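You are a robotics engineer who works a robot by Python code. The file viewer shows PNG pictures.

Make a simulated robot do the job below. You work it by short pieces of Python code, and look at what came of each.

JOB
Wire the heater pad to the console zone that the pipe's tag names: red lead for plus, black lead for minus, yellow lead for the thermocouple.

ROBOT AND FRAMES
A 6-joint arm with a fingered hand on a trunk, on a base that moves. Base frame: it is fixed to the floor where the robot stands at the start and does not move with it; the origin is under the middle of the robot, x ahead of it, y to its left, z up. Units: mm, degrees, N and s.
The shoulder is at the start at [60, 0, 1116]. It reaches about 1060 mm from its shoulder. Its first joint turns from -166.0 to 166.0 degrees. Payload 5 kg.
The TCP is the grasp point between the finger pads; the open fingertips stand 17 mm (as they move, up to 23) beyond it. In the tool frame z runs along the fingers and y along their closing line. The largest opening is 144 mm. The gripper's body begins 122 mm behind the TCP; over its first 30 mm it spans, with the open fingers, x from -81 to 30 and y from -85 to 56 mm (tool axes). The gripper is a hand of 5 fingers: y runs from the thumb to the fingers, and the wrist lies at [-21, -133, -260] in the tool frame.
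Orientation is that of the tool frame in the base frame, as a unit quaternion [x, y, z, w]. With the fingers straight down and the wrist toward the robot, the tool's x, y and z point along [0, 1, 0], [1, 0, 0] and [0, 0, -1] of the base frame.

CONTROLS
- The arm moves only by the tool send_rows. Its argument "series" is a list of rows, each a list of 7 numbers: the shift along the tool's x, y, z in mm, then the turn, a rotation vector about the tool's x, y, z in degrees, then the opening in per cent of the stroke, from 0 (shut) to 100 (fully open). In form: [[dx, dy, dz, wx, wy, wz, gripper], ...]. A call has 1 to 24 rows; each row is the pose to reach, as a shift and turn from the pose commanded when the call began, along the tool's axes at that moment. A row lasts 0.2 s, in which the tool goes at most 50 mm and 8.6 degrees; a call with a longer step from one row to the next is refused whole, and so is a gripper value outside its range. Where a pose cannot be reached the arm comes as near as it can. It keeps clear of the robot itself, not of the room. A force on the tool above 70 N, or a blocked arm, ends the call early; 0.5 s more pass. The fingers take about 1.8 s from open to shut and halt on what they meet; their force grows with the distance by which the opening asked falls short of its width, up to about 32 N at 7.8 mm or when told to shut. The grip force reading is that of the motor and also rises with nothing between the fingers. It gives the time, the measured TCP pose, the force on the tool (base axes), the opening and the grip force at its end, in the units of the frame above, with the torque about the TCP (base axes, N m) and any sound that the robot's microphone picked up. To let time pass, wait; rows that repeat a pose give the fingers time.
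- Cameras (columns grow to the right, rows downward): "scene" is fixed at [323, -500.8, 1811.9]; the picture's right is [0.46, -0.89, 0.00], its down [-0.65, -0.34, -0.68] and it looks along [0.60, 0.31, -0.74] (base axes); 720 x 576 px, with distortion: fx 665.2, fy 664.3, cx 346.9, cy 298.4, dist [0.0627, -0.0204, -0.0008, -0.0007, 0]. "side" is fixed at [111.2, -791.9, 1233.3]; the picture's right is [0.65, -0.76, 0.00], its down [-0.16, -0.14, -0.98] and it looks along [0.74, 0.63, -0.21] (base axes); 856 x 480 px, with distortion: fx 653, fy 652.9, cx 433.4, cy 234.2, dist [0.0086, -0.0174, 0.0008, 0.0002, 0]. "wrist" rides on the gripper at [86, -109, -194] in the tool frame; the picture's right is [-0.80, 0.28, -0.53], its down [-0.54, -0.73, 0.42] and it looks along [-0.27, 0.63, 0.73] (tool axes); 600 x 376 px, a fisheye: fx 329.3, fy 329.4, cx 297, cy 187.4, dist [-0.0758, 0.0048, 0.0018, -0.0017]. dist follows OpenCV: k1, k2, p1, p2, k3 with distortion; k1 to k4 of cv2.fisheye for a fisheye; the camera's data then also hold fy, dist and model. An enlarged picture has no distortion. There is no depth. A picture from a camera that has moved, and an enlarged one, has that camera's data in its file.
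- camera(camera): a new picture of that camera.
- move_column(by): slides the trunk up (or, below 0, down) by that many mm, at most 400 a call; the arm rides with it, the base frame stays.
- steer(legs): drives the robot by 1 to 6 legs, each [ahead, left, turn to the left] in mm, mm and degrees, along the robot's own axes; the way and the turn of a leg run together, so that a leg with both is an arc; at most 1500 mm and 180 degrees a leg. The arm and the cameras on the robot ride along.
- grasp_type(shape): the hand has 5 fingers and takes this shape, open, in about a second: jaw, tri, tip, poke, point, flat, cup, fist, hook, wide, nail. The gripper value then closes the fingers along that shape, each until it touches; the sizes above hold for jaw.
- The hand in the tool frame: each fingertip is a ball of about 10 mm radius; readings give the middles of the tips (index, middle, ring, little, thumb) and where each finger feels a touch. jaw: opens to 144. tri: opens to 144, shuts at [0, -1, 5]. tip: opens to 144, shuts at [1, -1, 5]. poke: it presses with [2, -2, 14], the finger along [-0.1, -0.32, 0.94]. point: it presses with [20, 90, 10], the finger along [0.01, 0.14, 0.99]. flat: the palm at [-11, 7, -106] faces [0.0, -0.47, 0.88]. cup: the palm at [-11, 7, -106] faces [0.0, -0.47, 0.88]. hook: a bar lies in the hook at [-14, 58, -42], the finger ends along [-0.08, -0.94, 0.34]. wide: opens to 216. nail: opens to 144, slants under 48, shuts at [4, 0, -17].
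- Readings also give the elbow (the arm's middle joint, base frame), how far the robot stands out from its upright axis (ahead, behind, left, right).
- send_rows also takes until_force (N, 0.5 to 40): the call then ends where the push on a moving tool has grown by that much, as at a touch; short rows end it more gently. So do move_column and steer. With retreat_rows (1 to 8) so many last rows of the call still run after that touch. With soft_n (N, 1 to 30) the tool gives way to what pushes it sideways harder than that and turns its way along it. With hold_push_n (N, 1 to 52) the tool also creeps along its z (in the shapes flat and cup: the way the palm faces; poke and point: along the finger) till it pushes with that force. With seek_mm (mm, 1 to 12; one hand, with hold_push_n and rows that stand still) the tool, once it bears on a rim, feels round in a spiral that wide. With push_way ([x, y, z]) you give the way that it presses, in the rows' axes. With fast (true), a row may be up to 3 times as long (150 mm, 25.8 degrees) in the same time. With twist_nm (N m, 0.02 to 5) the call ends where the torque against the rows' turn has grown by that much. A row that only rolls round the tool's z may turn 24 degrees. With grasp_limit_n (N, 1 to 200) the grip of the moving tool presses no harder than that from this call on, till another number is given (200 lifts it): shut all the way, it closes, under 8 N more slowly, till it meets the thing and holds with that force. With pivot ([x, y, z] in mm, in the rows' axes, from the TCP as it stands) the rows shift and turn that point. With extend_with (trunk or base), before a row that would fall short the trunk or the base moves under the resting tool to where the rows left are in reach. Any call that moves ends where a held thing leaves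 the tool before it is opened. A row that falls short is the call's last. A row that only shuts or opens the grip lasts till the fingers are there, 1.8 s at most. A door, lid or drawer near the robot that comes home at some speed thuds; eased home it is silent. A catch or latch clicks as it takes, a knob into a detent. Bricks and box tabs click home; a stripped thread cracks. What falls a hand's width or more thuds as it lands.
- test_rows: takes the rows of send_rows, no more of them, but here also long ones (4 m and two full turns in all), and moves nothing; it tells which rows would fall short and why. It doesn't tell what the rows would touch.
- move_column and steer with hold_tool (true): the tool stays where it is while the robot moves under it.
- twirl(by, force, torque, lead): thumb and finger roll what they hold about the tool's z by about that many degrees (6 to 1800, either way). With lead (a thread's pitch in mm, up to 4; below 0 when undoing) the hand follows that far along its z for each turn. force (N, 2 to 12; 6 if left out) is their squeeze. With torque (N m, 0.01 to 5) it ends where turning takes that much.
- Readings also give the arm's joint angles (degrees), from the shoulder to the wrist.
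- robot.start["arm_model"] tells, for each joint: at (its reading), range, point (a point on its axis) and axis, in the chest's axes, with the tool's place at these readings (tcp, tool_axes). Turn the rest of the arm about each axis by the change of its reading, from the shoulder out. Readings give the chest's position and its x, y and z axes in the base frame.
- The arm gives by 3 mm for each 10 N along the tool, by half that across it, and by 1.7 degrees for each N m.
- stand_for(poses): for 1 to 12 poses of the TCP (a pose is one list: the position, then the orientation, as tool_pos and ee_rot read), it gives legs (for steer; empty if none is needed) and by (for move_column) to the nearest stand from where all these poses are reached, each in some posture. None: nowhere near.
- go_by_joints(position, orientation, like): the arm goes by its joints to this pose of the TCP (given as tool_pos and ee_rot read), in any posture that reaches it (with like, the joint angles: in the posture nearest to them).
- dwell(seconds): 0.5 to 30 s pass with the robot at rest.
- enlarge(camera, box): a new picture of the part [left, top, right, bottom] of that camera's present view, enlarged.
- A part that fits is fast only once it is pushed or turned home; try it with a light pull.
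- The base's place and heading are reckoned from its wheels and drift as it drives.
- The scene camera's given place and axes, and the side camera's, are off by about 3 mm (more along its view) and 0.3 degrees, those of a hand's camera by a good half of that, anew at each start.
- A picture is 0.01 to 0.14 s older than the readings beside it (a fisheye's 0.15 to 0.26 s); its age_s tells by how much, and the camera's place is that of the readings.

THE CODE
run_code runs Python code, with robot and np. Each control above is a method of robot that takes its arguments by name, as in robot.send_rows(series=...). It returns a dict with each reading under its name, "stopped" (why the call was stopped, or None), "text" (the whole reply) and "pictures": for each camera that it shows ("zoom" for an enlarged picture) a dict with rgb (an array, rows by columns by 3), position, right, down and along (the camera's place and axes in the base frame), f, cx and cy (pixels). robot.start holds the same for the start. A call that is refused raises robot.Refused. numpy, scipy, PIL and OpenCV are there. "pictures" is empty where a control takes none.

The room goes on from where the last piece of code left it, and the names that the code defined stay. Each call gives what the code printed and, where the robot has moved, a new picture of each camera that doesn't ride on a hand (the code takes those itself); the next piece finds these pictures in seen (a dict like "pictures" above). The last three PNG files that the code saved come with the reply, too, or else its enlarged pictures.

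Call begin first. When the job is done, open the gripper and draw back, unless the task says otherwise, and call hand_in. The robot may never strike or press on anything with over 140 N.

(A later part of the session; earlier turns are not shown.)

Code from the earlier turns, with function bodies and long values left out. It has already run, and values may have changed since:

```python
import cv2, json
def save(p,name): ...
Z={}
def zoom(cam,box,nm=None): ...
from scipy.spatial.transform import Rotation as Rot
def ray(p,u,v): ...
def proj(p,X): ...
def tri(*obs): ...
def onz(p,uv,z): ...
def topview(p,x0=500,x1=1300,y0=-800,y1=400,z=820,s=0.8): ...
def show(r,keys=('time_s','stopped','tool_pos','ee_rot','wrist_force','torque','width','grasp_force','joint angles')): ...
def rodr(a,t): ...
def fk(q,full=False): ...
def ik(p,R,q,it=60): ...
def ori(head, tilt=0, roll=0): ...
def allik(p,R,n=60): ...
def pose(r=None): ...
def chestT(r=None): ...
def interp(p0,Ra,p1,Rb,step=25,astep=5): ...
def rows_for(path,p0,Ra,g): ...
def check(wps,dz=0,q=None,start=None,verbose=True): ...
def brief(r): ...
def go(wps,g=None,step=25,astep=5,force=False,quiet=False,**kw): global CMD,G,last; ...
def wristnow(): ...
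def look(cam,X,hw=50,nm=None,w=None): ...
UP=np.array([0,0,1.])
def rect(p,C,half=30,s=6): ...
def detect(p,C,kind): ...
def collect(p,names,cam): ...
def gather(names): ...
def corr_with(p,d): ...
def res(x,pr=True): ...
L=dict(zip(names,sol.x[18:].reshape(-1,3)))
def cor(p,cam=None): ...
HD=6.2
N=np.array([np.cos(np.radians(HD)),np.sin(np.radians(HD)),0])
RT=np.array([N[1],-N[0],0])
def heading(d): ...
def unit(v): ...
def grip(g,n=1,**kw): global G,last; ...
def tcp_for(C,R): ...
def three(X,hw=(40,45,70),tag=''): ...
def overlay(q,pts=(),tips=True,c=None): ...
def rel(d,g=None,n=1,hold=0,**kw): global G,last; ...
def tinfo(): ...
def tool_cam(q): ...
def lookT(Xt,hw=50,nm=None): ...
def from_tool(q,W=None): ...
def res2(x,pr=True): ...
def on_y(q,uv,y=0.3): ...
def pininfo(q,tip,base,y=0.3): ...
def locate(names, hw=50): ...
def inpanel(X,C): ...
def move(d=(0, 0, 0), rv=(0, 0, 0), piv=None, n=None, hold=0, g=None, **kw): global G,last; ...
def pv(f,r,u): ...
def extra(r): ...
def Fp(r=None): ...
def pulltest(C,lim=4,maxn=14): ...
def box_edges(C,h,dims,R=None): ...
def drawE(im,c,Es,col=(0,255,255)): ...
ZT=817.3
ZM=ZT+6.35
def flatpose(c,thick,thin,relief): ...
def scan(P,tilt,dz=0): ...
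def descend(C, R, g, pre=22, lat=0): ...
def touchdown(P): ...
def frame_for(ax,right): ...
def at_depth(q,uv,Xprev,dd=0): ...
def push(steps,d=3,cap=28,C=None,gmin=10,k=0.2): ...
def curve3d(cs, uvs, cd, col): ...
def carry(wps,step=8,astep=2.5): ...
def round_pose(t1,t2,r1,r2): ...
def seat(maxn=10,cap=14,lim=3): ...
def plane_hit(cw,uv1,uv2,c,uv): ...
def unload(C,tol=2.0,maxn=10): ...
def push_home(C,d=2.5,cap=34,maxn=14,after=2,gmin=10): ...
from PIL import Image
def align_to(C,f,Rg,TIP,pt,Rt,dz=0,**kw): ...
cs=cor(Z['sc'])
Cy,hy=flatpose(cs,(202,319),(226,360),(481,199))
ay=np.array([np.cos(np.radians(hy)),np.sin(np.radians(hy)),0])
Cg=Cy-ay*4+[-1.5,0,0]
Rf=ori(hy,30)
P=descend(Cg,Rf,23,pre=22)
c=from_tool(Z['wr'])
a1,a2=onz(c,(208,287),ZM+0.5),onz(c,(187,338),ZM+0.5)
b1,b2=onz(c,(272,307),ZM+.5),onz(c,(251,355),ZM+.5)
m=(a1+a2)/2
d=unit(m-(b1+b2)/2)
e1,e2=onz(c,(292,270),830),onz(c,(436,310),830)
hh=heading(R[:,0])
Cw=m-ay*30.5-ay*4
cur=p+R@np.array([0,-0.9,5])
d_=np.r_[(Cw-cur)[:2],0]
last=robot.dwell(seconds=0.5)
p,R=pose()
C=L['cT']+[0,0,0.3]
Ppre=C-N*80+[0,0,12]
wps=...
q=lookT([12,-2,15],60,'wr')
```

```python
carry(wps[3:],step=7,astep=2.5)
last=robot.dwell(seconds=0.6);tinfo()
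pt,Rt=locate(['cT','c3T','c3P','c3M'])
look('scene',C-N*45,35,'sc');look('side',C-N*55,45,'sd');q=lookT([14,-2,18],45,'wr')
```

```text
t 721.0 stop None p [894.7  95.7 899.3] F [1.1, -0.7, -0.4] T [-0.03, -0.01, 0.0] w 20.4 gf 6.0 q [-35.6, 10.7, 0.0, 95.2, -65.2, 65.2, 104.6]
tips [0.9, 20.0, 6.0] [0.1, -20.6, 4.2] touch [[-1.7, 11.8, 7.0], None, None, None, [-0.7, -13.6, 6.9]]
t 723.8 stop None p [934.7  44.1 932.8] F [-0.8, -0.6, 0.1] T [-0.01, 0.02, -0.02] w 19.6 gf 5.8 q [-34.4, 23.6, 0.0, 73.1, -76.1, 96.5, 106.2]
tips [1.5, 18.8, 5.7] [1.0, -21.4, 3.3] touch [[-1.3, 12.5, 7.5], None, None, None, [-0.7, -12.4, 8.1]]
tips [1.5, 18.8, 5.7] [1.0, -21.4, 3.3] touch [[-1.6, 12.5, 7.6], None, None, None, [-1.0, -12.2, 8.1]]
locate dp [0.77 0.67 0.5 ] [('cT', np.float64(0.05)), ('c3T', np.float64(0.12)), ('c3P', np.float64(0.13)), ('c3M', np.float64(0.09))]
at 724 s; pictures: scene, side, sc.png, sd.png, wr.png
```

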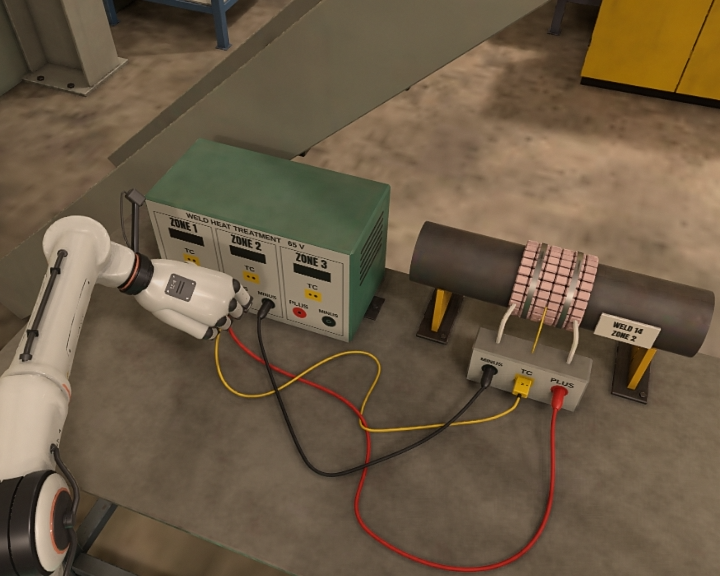

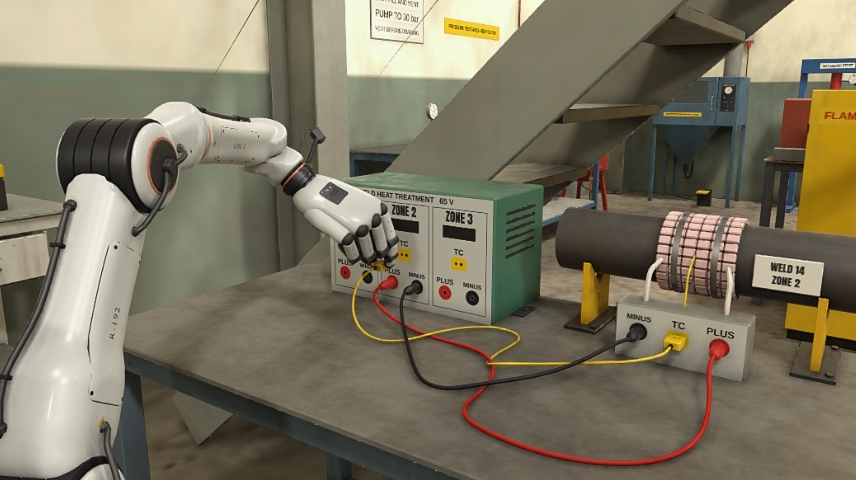

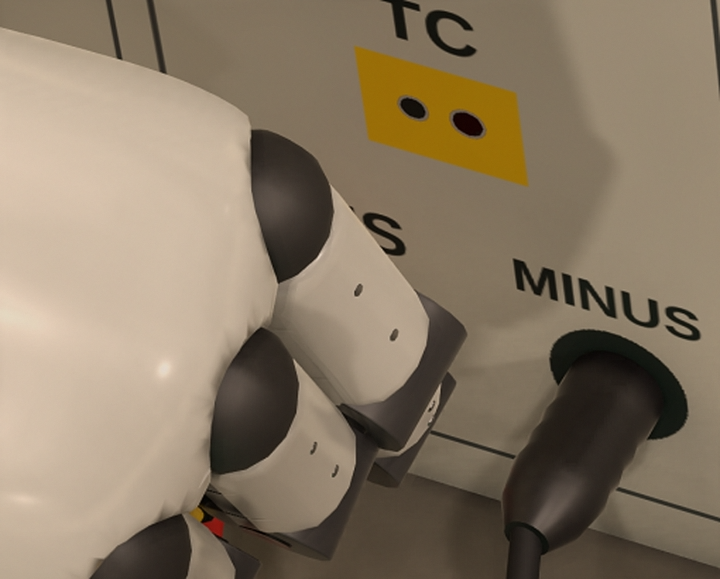

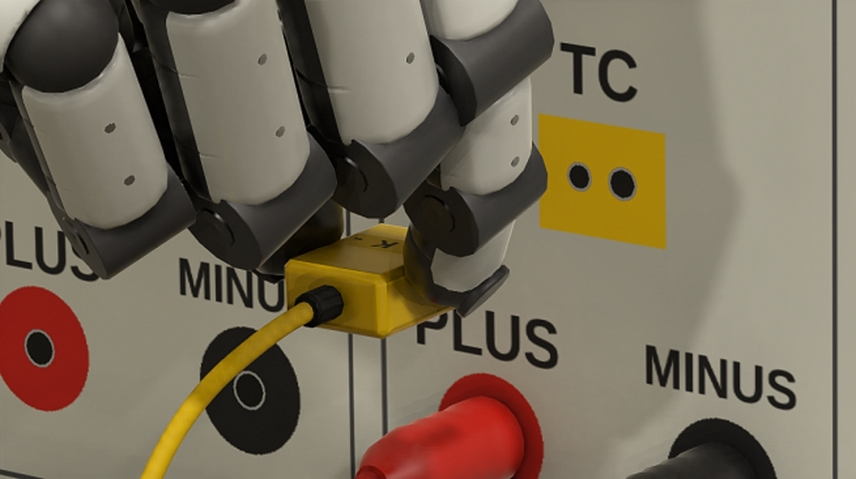

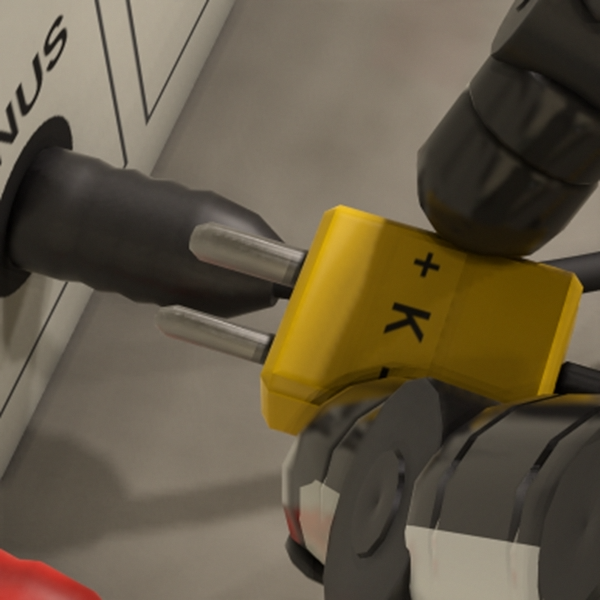

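```python
from scipy.optimize import least_squares
def fit_tc(obs,X0,R0):
    def res(v):
        R_=Rot.from_rotvec(v[3:]).as_matrix()@R0;out=[]
        for c,m,uv,w_ in obs:
            X=X0+v[:3]+R_@np.array(m,float);s=((X-c['position'])@c['along'])/c['f']
            out+=list((np.array(proj(c,X))-uv)*s*w_)
        return out
    s=least_squares(res,np.zeros(6));print('res',np.round(s.fun,2))
    return X0+s.x[:3],Rot.from_rotvec(s.x[3:]).as_matrix()@R0
q=Z['wr'];q['tool']=(pt,Rt);cw=from_tool(q);cd=cor(Z['sd'])
RP=np.c_[N,-RT,UP]  # plug frame: x pins, y left, z up
obs=[(cw,(31.3,-5.55,0),(192,238),1),(cw,(31.3,5.55,0),(160,316),1),(cw,(16.5,-5.55,0),(305,269),.5),(cw,(16.5,5.55,0),(270,349),.5),
(cw,(15.7,-12.2,5.9),(339,207),.7),(cw,(-15.7,-12.2,5.9),(577,275),.7),(cw,(15.9,12.2,-5.7),(266,425),.7),
(cd,(-16,12.2,5.9),(287,262),1),(cd,(-16,-12.2,5.9),(383,280),1),(cd,(-16,-12.2,-5.9),(383,336),1),(cd,(-25,0,0),(308,310),.7)]
Xc,Rp=fit_tc(obs,pt+pv(0,0,-14),RP)
print('centre',inpanel(Xc,C),'rv',RP.T@Rot.from_matrix(Rp@RP.T).as_rotvec(degrees=True))
TIP=Rt.T@(Xc+Rp@[31.5,0,0]-pt);ax=Rt.T@Rp[:,0];rt_=-Rt.T@Rp[:,1];print(TIP,ax,np.degrees(np.arctan2(ax[2],ax[0])),rt_,inpanel(pt+Rt@TIP,C))
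def boxdraw(q,c,Xc,Rp,nm):
    im=q['rgb'].copy();h=np.array([16.5,12.7,6.35])
    import itertools
    V=[np.array(s)*h for s in itertools.product([-1,1],repeat=3)]
    E=[(a,b) for i,a in enumerate(V) for b in V[:i] if np.sum(a!=b)==1]+[(np.array([16.5,s,0]),np.array([31.5,s,0])) for s in(-5.55,5.55)]
    for a,b in E:
        cv2.line(im,tuple(int(x) for x in proj(c,Xc+Rp@a)),tuple(int(x) for x in proj(c,Xc+Rp@b)),(0,255,255),1)
    Image.fromarray(im).save(nm)
boxdraw(q,cw,Xc,Rp,'o1.png');boxdraw(Z['sd'],cd,Xc,Rp,'o2.png')
```

```text
res [ 0.31  0.11 -0.19  0.12  0.13 -0.    0.22 -0.   -0.93 -0.63  0.04 -0.89 -0.22 -0.24 -0.3   0.22 -0.06 -0.13 -0.2   0.64 -0.6  -0.27]
centre [-71.25   0.4   -7.41] rv [-1.07  3.92 -0.54]
[24.21  0.51 37.21] [0.82 0.01 0.57] 34.85870692338623 [ 0.    1.   -0.03] [-39.82   0.72  -9.56]
at 724 s; pictures: o1.png, o2.png
```

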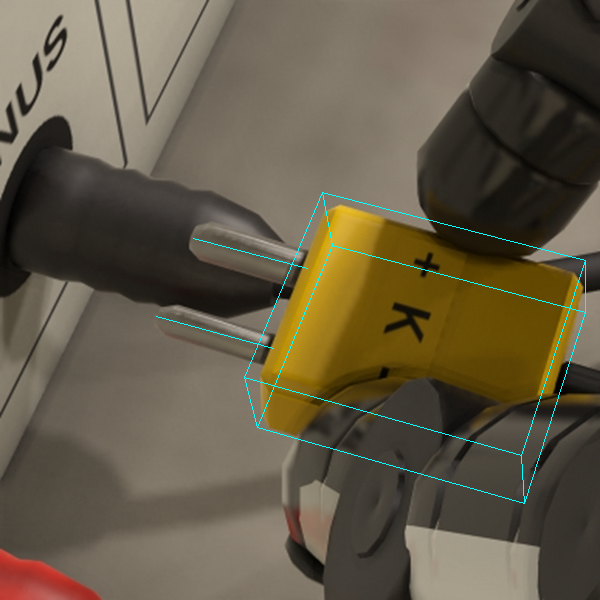

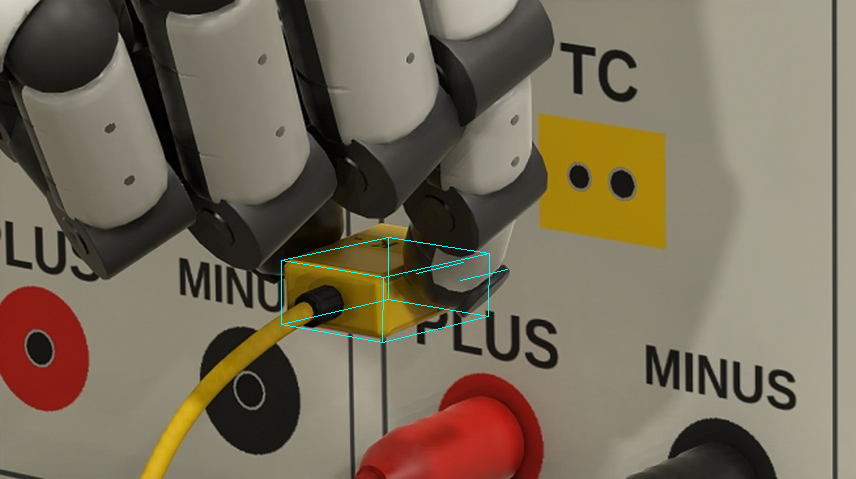

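```python
q=look('side',Xc,20,'sd2');q=lookT([8,-1,22],32,'wr2')
```

```text
at 724 s; pictures: sd2.png, wr2.png
```

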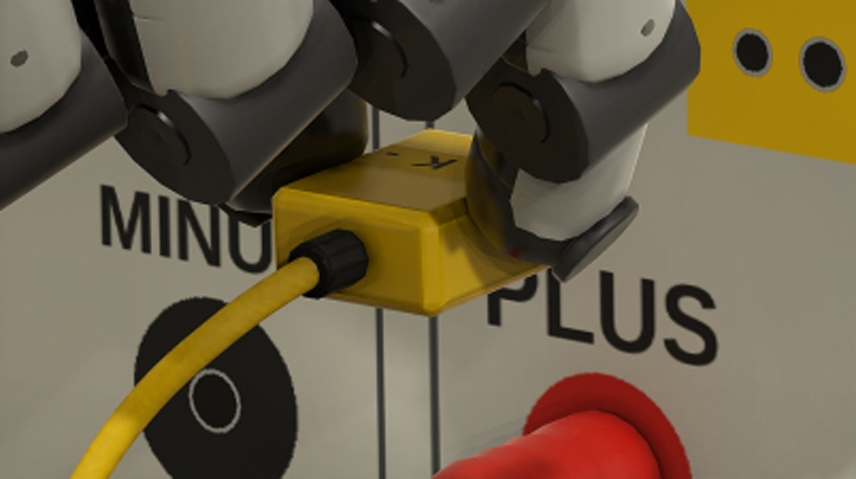

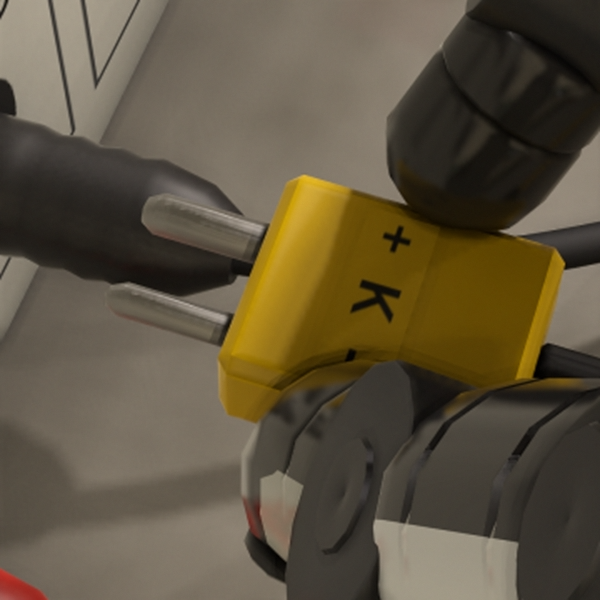

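```python
import itertools
from scipy.spatial import ConvexHull
def hullpts(ch,h=(16.5,12.7,6.35)):
    out=[]
    for s in itertools.product([-1,1],repeat=3):
        for k in range(3):
            v=np.array(h)-ch;v[k]=h[k];out.append(v*s)
    return np.array(out)
def fit2(sil,pts,lines,X0,R0):
    def res(v):
        R_=Rot.from_rotvec(v[3:6]).as_matrix()@R0;X=X0+v[:3];out=[];H=X+hullpts(v[6])@R_.T
        for c,uvs in sil:
            s=((X-c['position'])@c['along'])/c['f'];eq=ConvexHull(proj(c,H)).equations
            out+=[np.max(eq[:,:2]@np.array(uv,float)+eq[:,2])*s for uv in uvs]
        for c,m,uv in pts:
            s=((X-c['position'])@c['along'])/c['f'];out+=list((np.array(proj(c,X+R_@np.array(m,float)))-uv)*s)
        for c,m1,m2,uv in lines:
            s=((X-c['position'])@c['along'])/c['f'];a=np.array(proj(c,X+R_@np.array(m1,float)));b=np.array(proj(c,X+R_@np.array(m2,float)));d=unit(b-a);w=np.array(uv)-a;out.append((d[0]*w[1]-d[1]*w[0])*s)
        out.append((v[6]-1.5)*0.3)
        return out
    s=least_squares(res,np.r_[np.zeros(6),1.5],diff_step=None,x_scale=[1,1,1,.02,.02,.02,1]);print('res',np.round(s.fun,2),'ch',s.x[6])
    return X0+s.x[:3],Rot.from_rotvec(s.x[3:6]).as_matrix()@R0
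q=Z['wr2'];q['tool']=(pt,Rt);cw=from_tool(q);cd=cor(Z['sd2'])
sil=[(cd,[(273,200),(276,255),(290,184),(360,157),(420,132),(438,130),(468,135),(330,299),(420,313),(447,310),(540,270)]),
     (cw,[(312,177),(400,204),(500,231),(550,247),(562,280),(541,355),(286,188),(255,265),(223,343),(220,390)])]
pts=[(cw,(31.3,-5.55,0),(143,210)),(cw,(31.3,5.55,0),(109,295))]
lines=[(cw,(16,-5.55,0),(31,-5.55,0),(255,242)),(cw,(16,5.55,0),(31,5.55,0),(221,329))]
Xc,Rp=fit2(sil,pts,lines,Xc,RP)
print('centre',inpanel(Xc,C),'rv',RP.T@Rot.from_matrix(Rp@RP.T).as_rotvec(degrees=True))
TIP=Rt.T@(Xc+Rp@[31.5,0,0]-pt);ax=Rt.T@Rp[:,0];rt_=-Rt.T@Rp[:,1];print(TIP,ax,np.degrees(np.arctan2(ax[2],ax[0])),rt_,inpanel(pt+Rt@TIP,C))
boxdraw(q,cw,Xc,Rp,'o1.png');boxdraw(Z['sd2'],cd,Xc,Rp,'o2.png')
```

```text
res [ 0.08 -0.47  0.17 -0.03  0.01  0.15  0.28  0.27 -0.37  0.1   0.17  0.27 -0.1  -0.13 -0.25 -0.19 -0.43 -0.06 -0.36 -0.08  0.21 -0.39 -0.01 -0.56 -0.08 -0.08
 -0.26  0.28] ch 2.4278157903969326
centre [-71.99  -0.46  -5.77] rv [ 1.98 -1.91  2.32]
[26.1  -1.96 32.69] [ 0.87 -0.04  0.48] 29.00937500724179 [0.02 1.   0.04] [-40.53  -1.72  -4.7 ]
at 724 s; pictures: o1.png, o2.png
```

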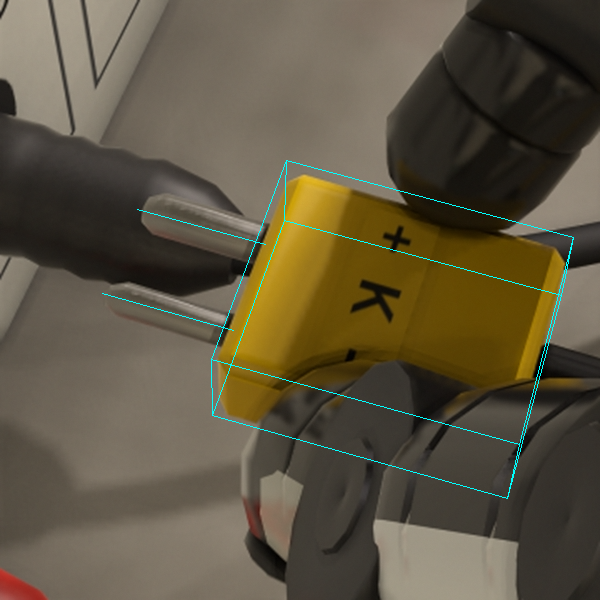

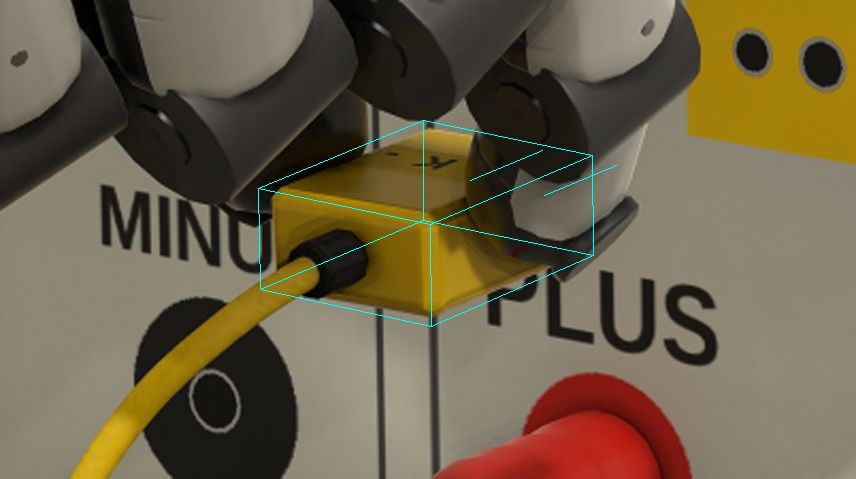

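```python
def fit3(sil,pts,lines,X0,R0,h0=(16.2,12.5,6.2),wprior=1.0):
    def res(v):
        R_=Rot.from_rotvec(v[3:6]).as_matrix()@R0;X=X0+v[:3];out=[];h=v[7:10];H=X+hullpts(v[6],h)@R_.T
        for c,uvs in sil:
            s=((X-c['position'])@c['along'])/c['f'];eq=ConvexHull(proj(c,H)).equations
            out+=[np.max(eq[:,:2]@np.array(uv,float)+eq[:,2])*s for uv in uvs]
        for c,m,uv in pts:
            s=((X-c['position'])@c['along'])/c['f'];out+=list((np.array(proj(c,X+R_@np.array([v[10],m[1],0.])))-uv)*s)
        for c,m1,m2,uv in lines:
            s=((X-c['position'])@c['along'])/c['f'];a=np.array(proj(c,X+R_@np.array(m1,float)));b=np.array(proj(c,X+R_@np.array(m2,float)));d=unit(b-a);w=np.array(uv)-a;out.append((d[0]*w[1]-d[1]*w[0])*s)
        out+=[(v[6]-1.3)*0.6]+list((h-h0)*0.3*wprior)+[(v[10]-31)*0.2*wprior]
        return out
    s=least_squares(res,np.r_[np.zeros(6),1.3,h0,31],x_scale=[1,1,1,.02,.02,.02,1,1,1,1,1]);print('res',np.round(s.fun,2),'dims',s.x[6:])
    return X0+s.x[:3],Rot.from_rotvec(s.x[3:6]).as_matrix()@R0,s.x[6:]
Xc,Rp,dims=fit3(sil,pts,lines,Xc,RP)
print('centre',inpanel(Xc,C),'rv',RP.T@Rot.from_matrix(Rp@RP.T).as_rotvec(degrees=True))
TIP=Rt.T@(Xc+Rp@[dims[4],0,0]-pt);ax=Rt.T@Rp[:,0];rt_=-Rt.T@Rp[:,1];print(TIP,ax,np.degrees(np.arctan2(ax[2],ax[0])),rt_,inpanel(pt+Rt@TIP,C))
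```

```text
res [-0.1  -0.25 -0.02 -0.11  0.02  0.11  0.16  0.01 -0.38  0.18  0.1   0.26 -0.03  0.03 -0.2   0.28  0.07 -0.3  -0.13  0.09  0.24  0.14 -0.06 -0.12 -0.03 -0.17
 -0.22  0.17 -0.06 -0.12  0.08 -0.05] dims [ 1.59 16.01 12.09  6.47 30.77]
centre [-71.9   -0.6   -5.78] rv [ 0.55 -1.76  1.67]
[25.5  -1.74 32.48] [ 0.87 -0.03  0.49] 29.192517321625818 [0.02 1.   0.02] [-41.16  -1.49  -4.83]
at 724 s; pictures: none, as the robot has not moved
```

```python
Rg=frame_for(ax,rt_)
align_to(C,-7,Rg,TIP,pt,Rt,until_force=3);tinfo()
pt,Rt=locate(['cT','c3T','c3P','c3M']);print(inpanel(pt+Rt@TIP,C),Rt@ax-N)
q=look('side',C-N*35,20,'sd2');q=lookT([16,-1,26],36,'wr2')
```

```text
d [34.12  2.2   4.83] rv [-0.74  1.69 -1.67]
t 726.4 stop None p [970.3  48.2 940.5] F [0.05, -0.03, -0.41] T [-0.01, 0.02, 0.01] w 19.6 gf 5.7 q [-33.0, 32.4, 0.0, 58.8, -78.6, 103.7, 97.9]
tips [1.5, 18.8, 5.7] [1.0, -21.4, 3.3] touch [[-1.2, 12.1, 7.2], None, None, None, [-1.2, -14.0, 8.3]]
locate dp [ 1.15 -0.52 -0.58] [('cT', np.float64(0.06)), ('c3T', np.float64(0.19)), ('c3P', np.float64(0.17)), ('c3M', np.float64(0.07))]
[-5.92  0.6   0.92] [ 0. -0.  0.]
at 726 s; pictures: scene, side, sd2.png, wr2.png
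```

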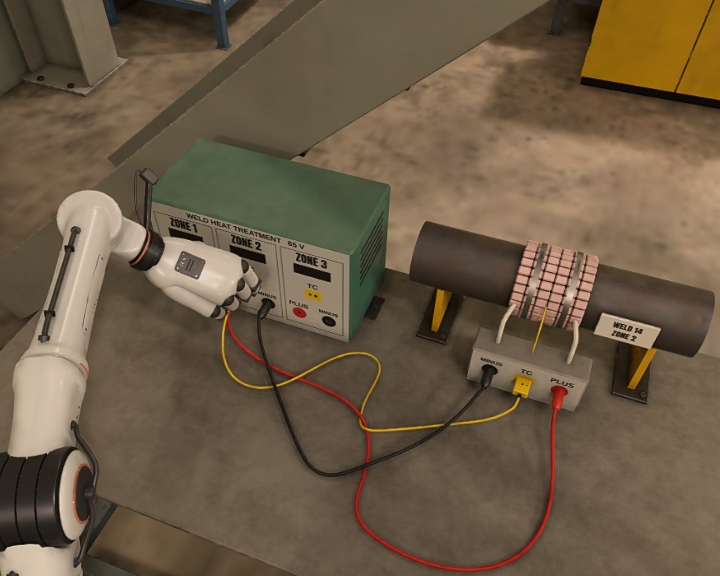

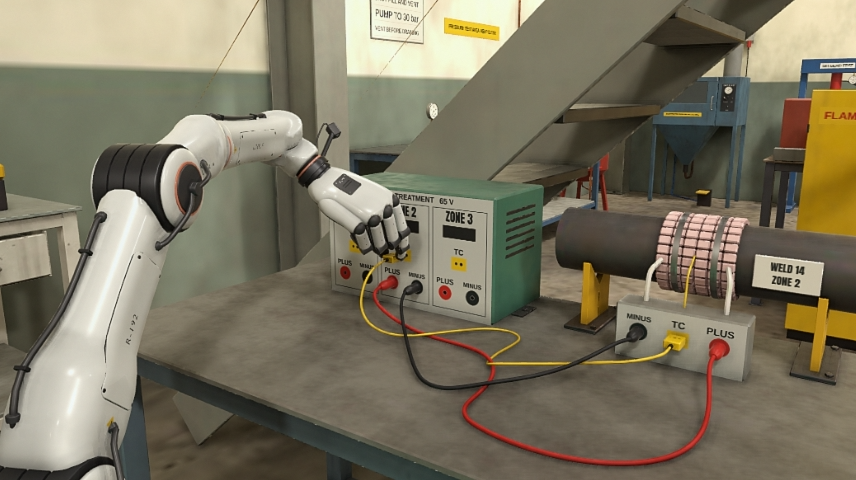

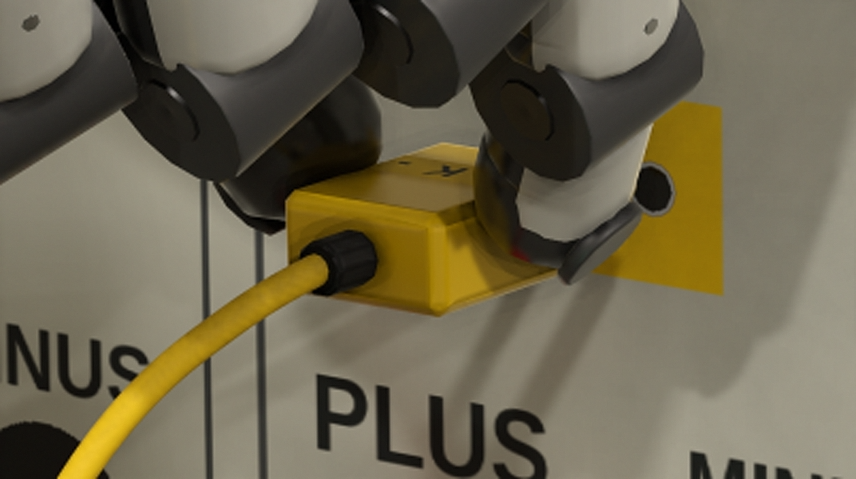

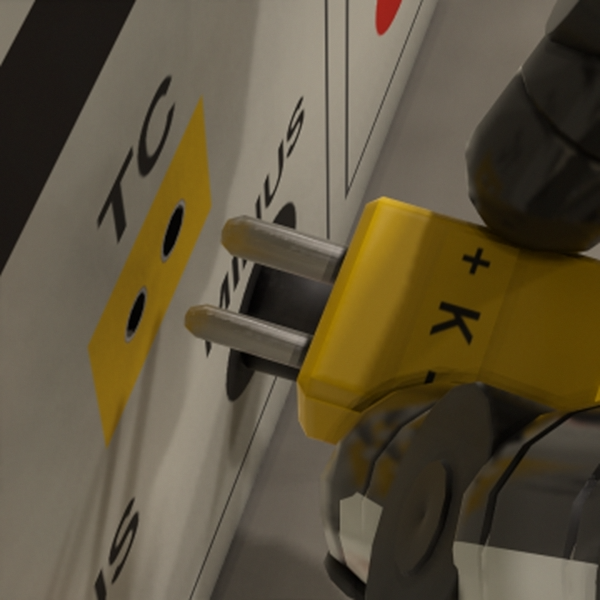

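```python
q=Z['wr2'];q['tool']=(pt,Rt);cw=from_tool(q);cd=cor(Z['sd2'])
sil=[(cd,[(286,205),(289,255),(303,188),(370,166),(432,145),(450,143),(478,148),(345,300),(430,315),(455,312),(550,274)]),
     (cw,[(390,199),(470,222),(580,252),(367,207),(335,283),(301,370),(300,415)])]
pts=[(cw,(31.3,-5.55,0),(223,231)),(cw,(31.3,5.55,0),(186,317))]
lines=[(cw,(16,-5.55,0),(31,-5.55,0),(336,264)),(cw,(16,5.55,0),(31,5.55,0),(301,351))]
Xc,Rp,d2=fit3(sil,pts,lines,C-N*37,RP,h0=dims[1:4],wprior=6)
print('centre',inpanel(Xc,C),'rv',RP.T@Rot.from_matrix(Rp@RP.T).as_rotvec(degrees=True))
T2=Rt.T@(Xc+Rp@[d2[4],0,0]-pt);print(T2,inpanel(pt+Rt@T2,C))
h1,e=tri((cw,(173,232)),(cd,(655,190)));print('big hole',inpanel(h1,C),e)
for uv in [(173,232),(136,315)]:
    o,d=ray(cw,*uv);X=o+d*((C-o)@N)/(d@N);print(inpanel(X,C))
o,d=ray(cd,655,190);print(inpanel(o+d*((C-o)@N)/(d@N),C))
```

```text
res [ 0.08 -0.13  0.04 -0.04 -0.04  0.04 -0.01 -0.09 -0.09  0.26 -0.17  0.16  0.05  0.07 -0.23 -0.03  0.11  0.15 -0.15  0.01 -0.05  0.01 -0.11 -0.14  0.17 -0.
  0.07 -0.02 -0.15] dims [ 1.58 16.01 12.13  6.45 30.87]
centre [-36.83   0.04   1.64] rv [-0.24 -0.56  0.06]
[25.95 -2.32 31.56] [-5.96  0.01  1.94]
big hole [ 0.06  5.51 -0.58] [0.34 0.34]
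[-0.    5.6  -1.32]
[-0.   -5.41 -1.09]
[ 0.    5.93 -0.33]
at 726 s; pictures: none, as the robot has not moved
```

```python
move(pv(3.5,-0.3,-2.5),n=3,hold=3,until_force=3);tinfo()
q=look('side',C-N*35,20,'sd2');q=lookT([22,-1,28],26,'wr2')
```

```text
t 727.8 stop None p [974.3  48.6 937.2] F [0.13, 0.0, -0.22] T [0.0, -0.01, 0.01] w 19.6 gf 5.8 q [-32.9, 33.1, 0.0, 58.0, -78.5, 103.6, 98.0]
tips [1.5, 18.8, 5.7] [1.0, -21.4, 3.3] touch [[-1.4, 12.1, 6.8], None, None, None, [-0.4, -13.0, 7.7]]
at 728 s; pictures: scene, side, sd2.png, wr2.png
```

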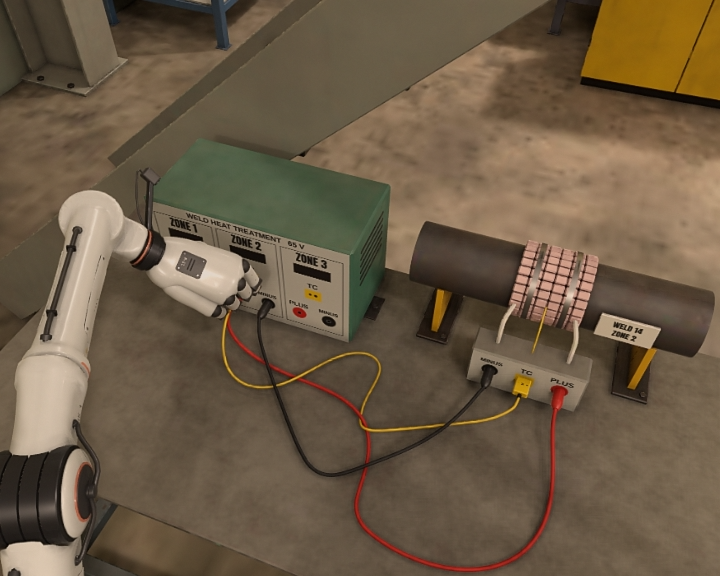

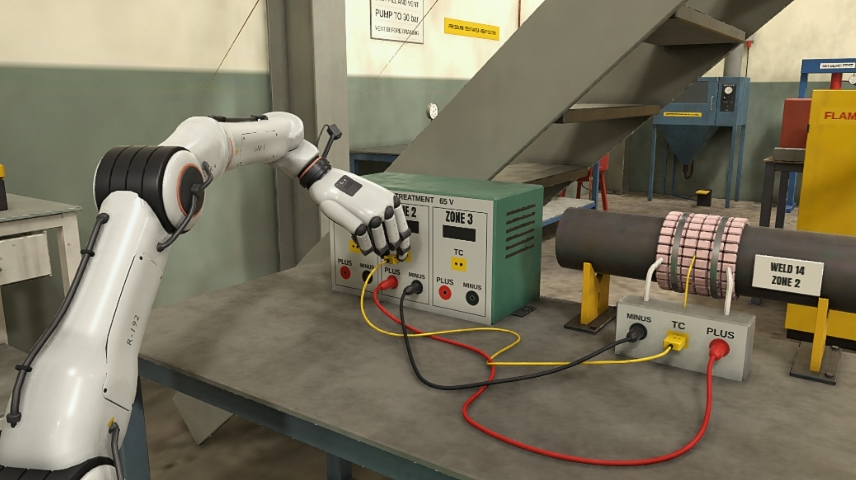

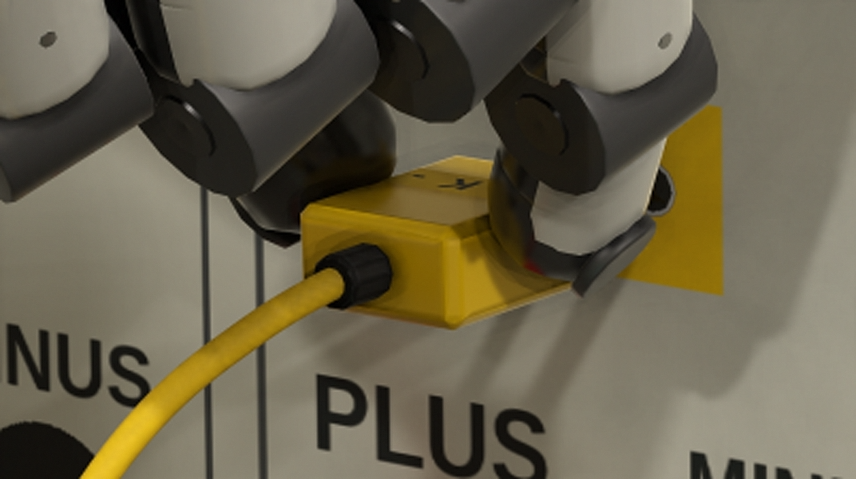

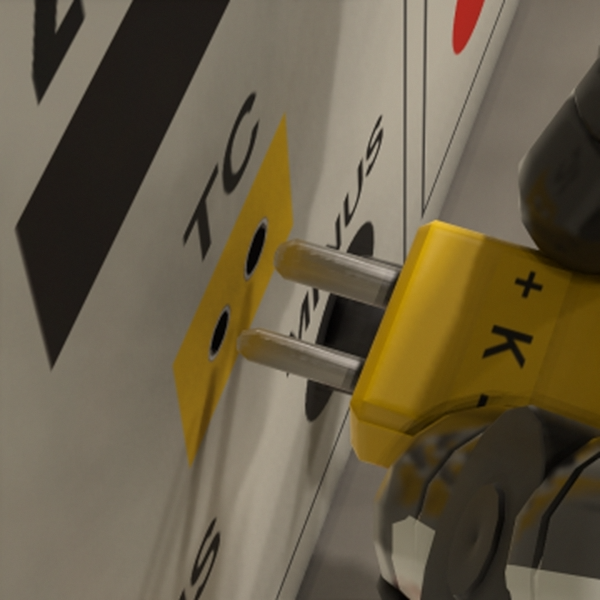

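```python
move(pv(8,0.1,0.3),n=8,hold=2,until_force=3);tinfo();print(inpanel(pose()[0],C),Fp())
q=look('side',C-N*35,20,'sd2');q=lookT([22,-1,28],26,'wr2')
```

```text
t 730.3 stop stopped in row 10: the force on the tool changed by as much as was asked; the commanded pose now lies on the row's line, as far along as the tool got p [981.2  48.2 939.7] F [-3.81, -0.97, 0.72] T [0.03, 0.03, -0.02] w 20.8 gf 9.0 q [-32.5, 34.7, 0.0, 55.2, -78.8, 104.4, 96.5]
tips [1.6, 19.0, 5.1] [0.4, -20.9, 3.6] touch [[-0.4, 12.1, 6.9], None, None, None, [-0.6, -12.8, 7.1]]
[-34.36   1.67  16.5 ] [-3.89  0.55  0.72]
at 730 s; pictures: scene, side, sd2.png, wr2.png
```

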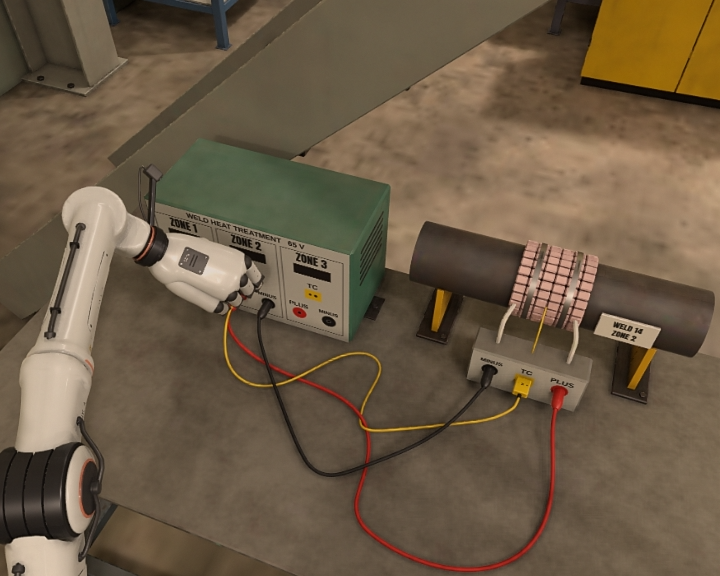

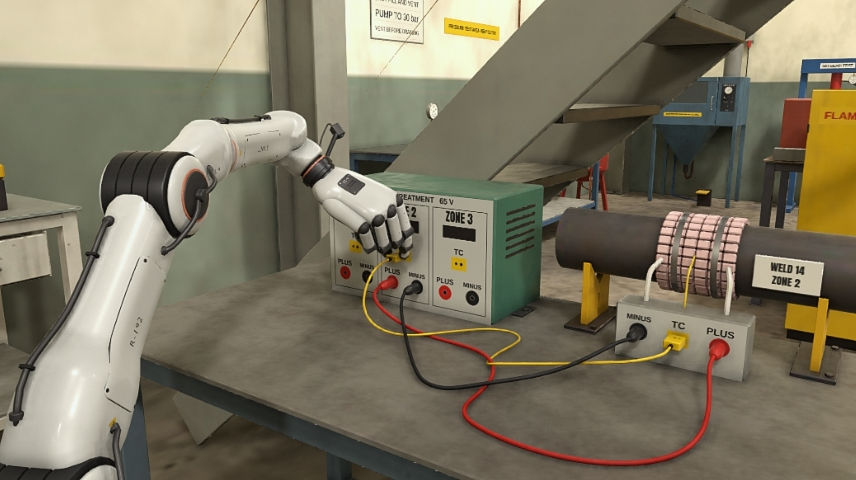

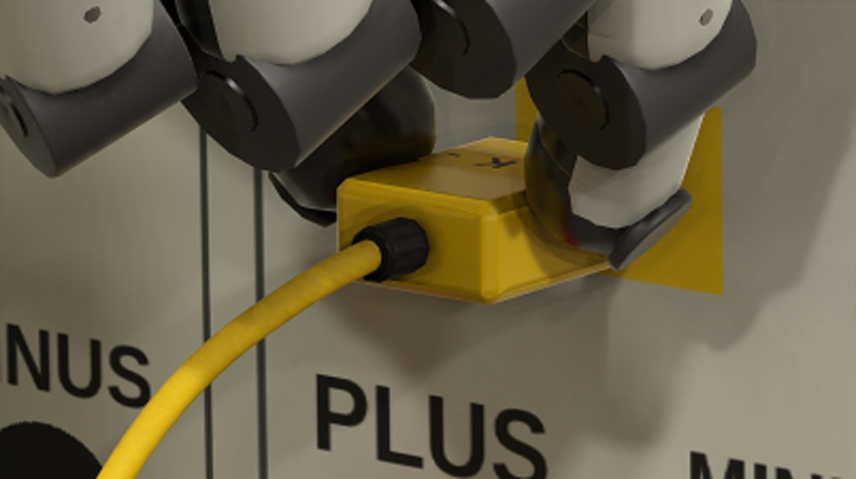

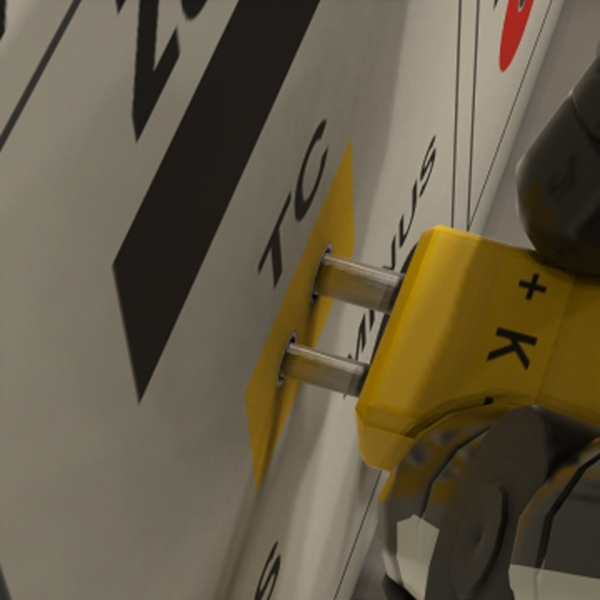

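```python
push(4,d=1.5,cap=10,C=C,gmin=4);tinfo()
q=look('side',C-N*35,20,'sd2');q=lookT([16,-1,22],36,'wr2')
```

```text
[-33.38   1.98  14.9 ] F [-2.54  0.26  0.24] gf 13.4 w 20.4 None
[-30.95  -0.07  17.3 ] F [-4.37  0.18  0.6 ] gf 13.0 w 19.8 None
[-29.93   0.74  16.  ] F [-3.3  -0.06  0.15] gf 12.9 w 19.6 None
[-26.05   1.16  18.9 ] F [-1.29  0.05  2.93] gf 13.0 w 16.8 None
tips [1.4, 12.3, 4.5] [1.7, -11.5, 2.8] touch [[-4.2, 11.8, 13.0], None, None, None, [-5.0, -12.9, 13.2]]
at 735 s; pictures: scene, side, sd2.png, wr2.png
```

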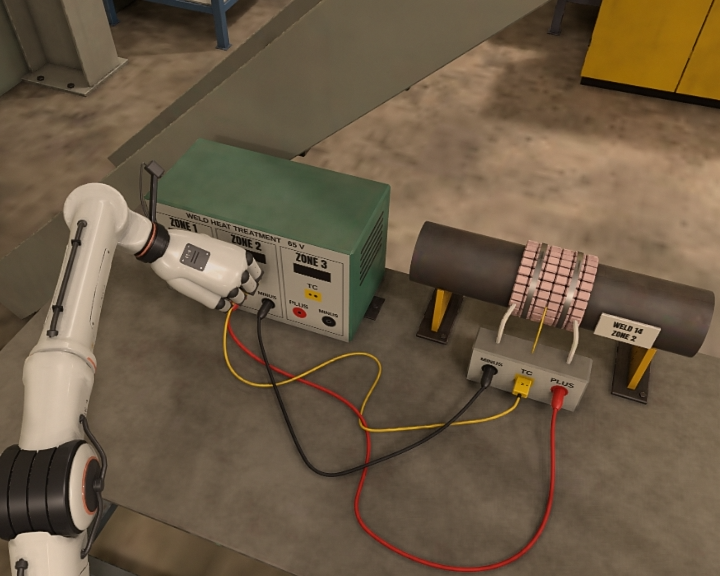

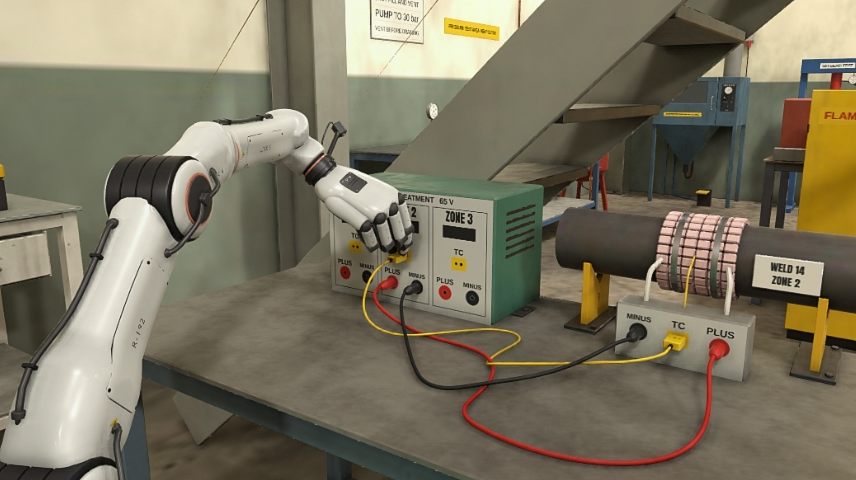

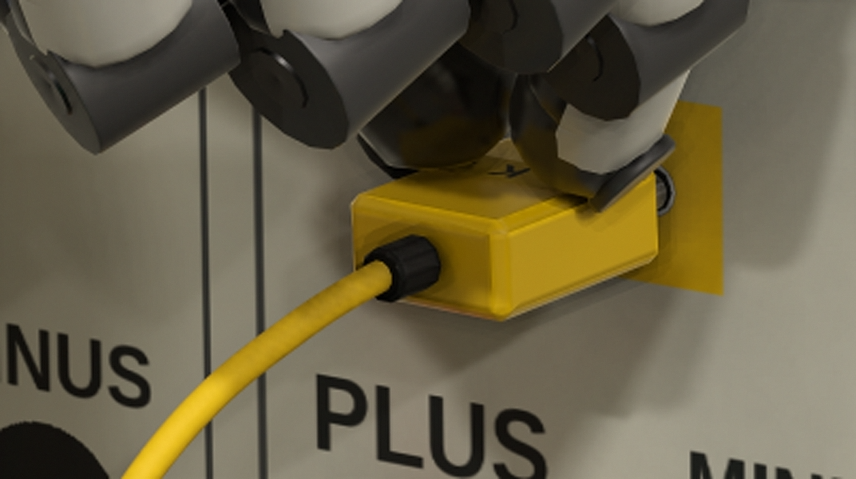

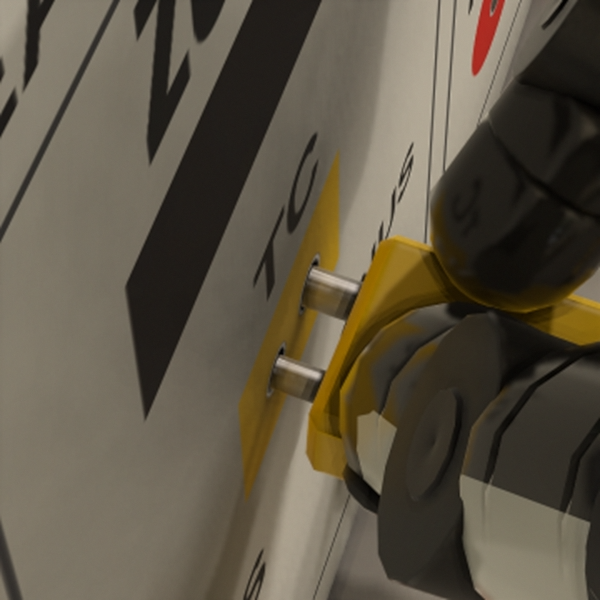

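```python
move(pv(0,0,2),n=1,hold=1)
grip(24,n=4);brief(last)
e=inpanel(pose()[0],C);print(e)
move(pv(-30-e[0],1.0-e[1],0),n=2,hold=1)
q=look('side',C-N*35,20,'sd1')
e=inpanel(pose()[0],C);print(e)
move(pv(0,0,2.5-e[2]),n=8,hold=2,until_force=2);tinfo();print(inpanel(pose()[0],C))
q=look('side',C-N*35,20,'sd2');q=lookT([10,-1,12],50,'wr2')
```

```text
t 735.9 stop None p [989.4  49.3 942.2] F [2.6, -0.2, 1.9] T [0.01, -0.05, -0.04] w 16.4 gf 13.1 q [-32.3, 36.0, 0.0, 52.9, -79.2, 105.2, 95.3]
t 737.5 stop None p [987.5  49.7 941.4] F [0.55, -0.09, 0.23] T [-0.06, -0.03, 0.0] w 38.6 gf 0.0 q [-32.3, 36.0, 0.0, 53.0, -79.1, 105.1, 95.3]
[-27.93   0.86  18.2 ]
t 738.3 stop None p [986.6  49.8 941. ] F [0.3, -0.6, 0.5] T [0.0, 0.01, 0.0] w 38.6 gf 0.0 q [-32.4, 35.7, 0.0, 53.4, -79.1, 105.0, 95.5]
[-28.81   0.66  17.8 ]
t 740.5 stop None p [985.8  49.7 925.2] F [-0.28, 0.06, 0.21] T [-0.01, -0.04, 0.03] w 38.6 gf 0.1 q [-32.5, 35.2, 0.0, 56.4, -78.1, 102.8, 98.4]
tips [-0.3, 28.2, 5.0] [-0.4, -29.3, 3.9] touch None
[-29.62   0.67   2.  ]
at 741 s; pictures: scene, side, sd1.png, sd2.png, wr2.png
```

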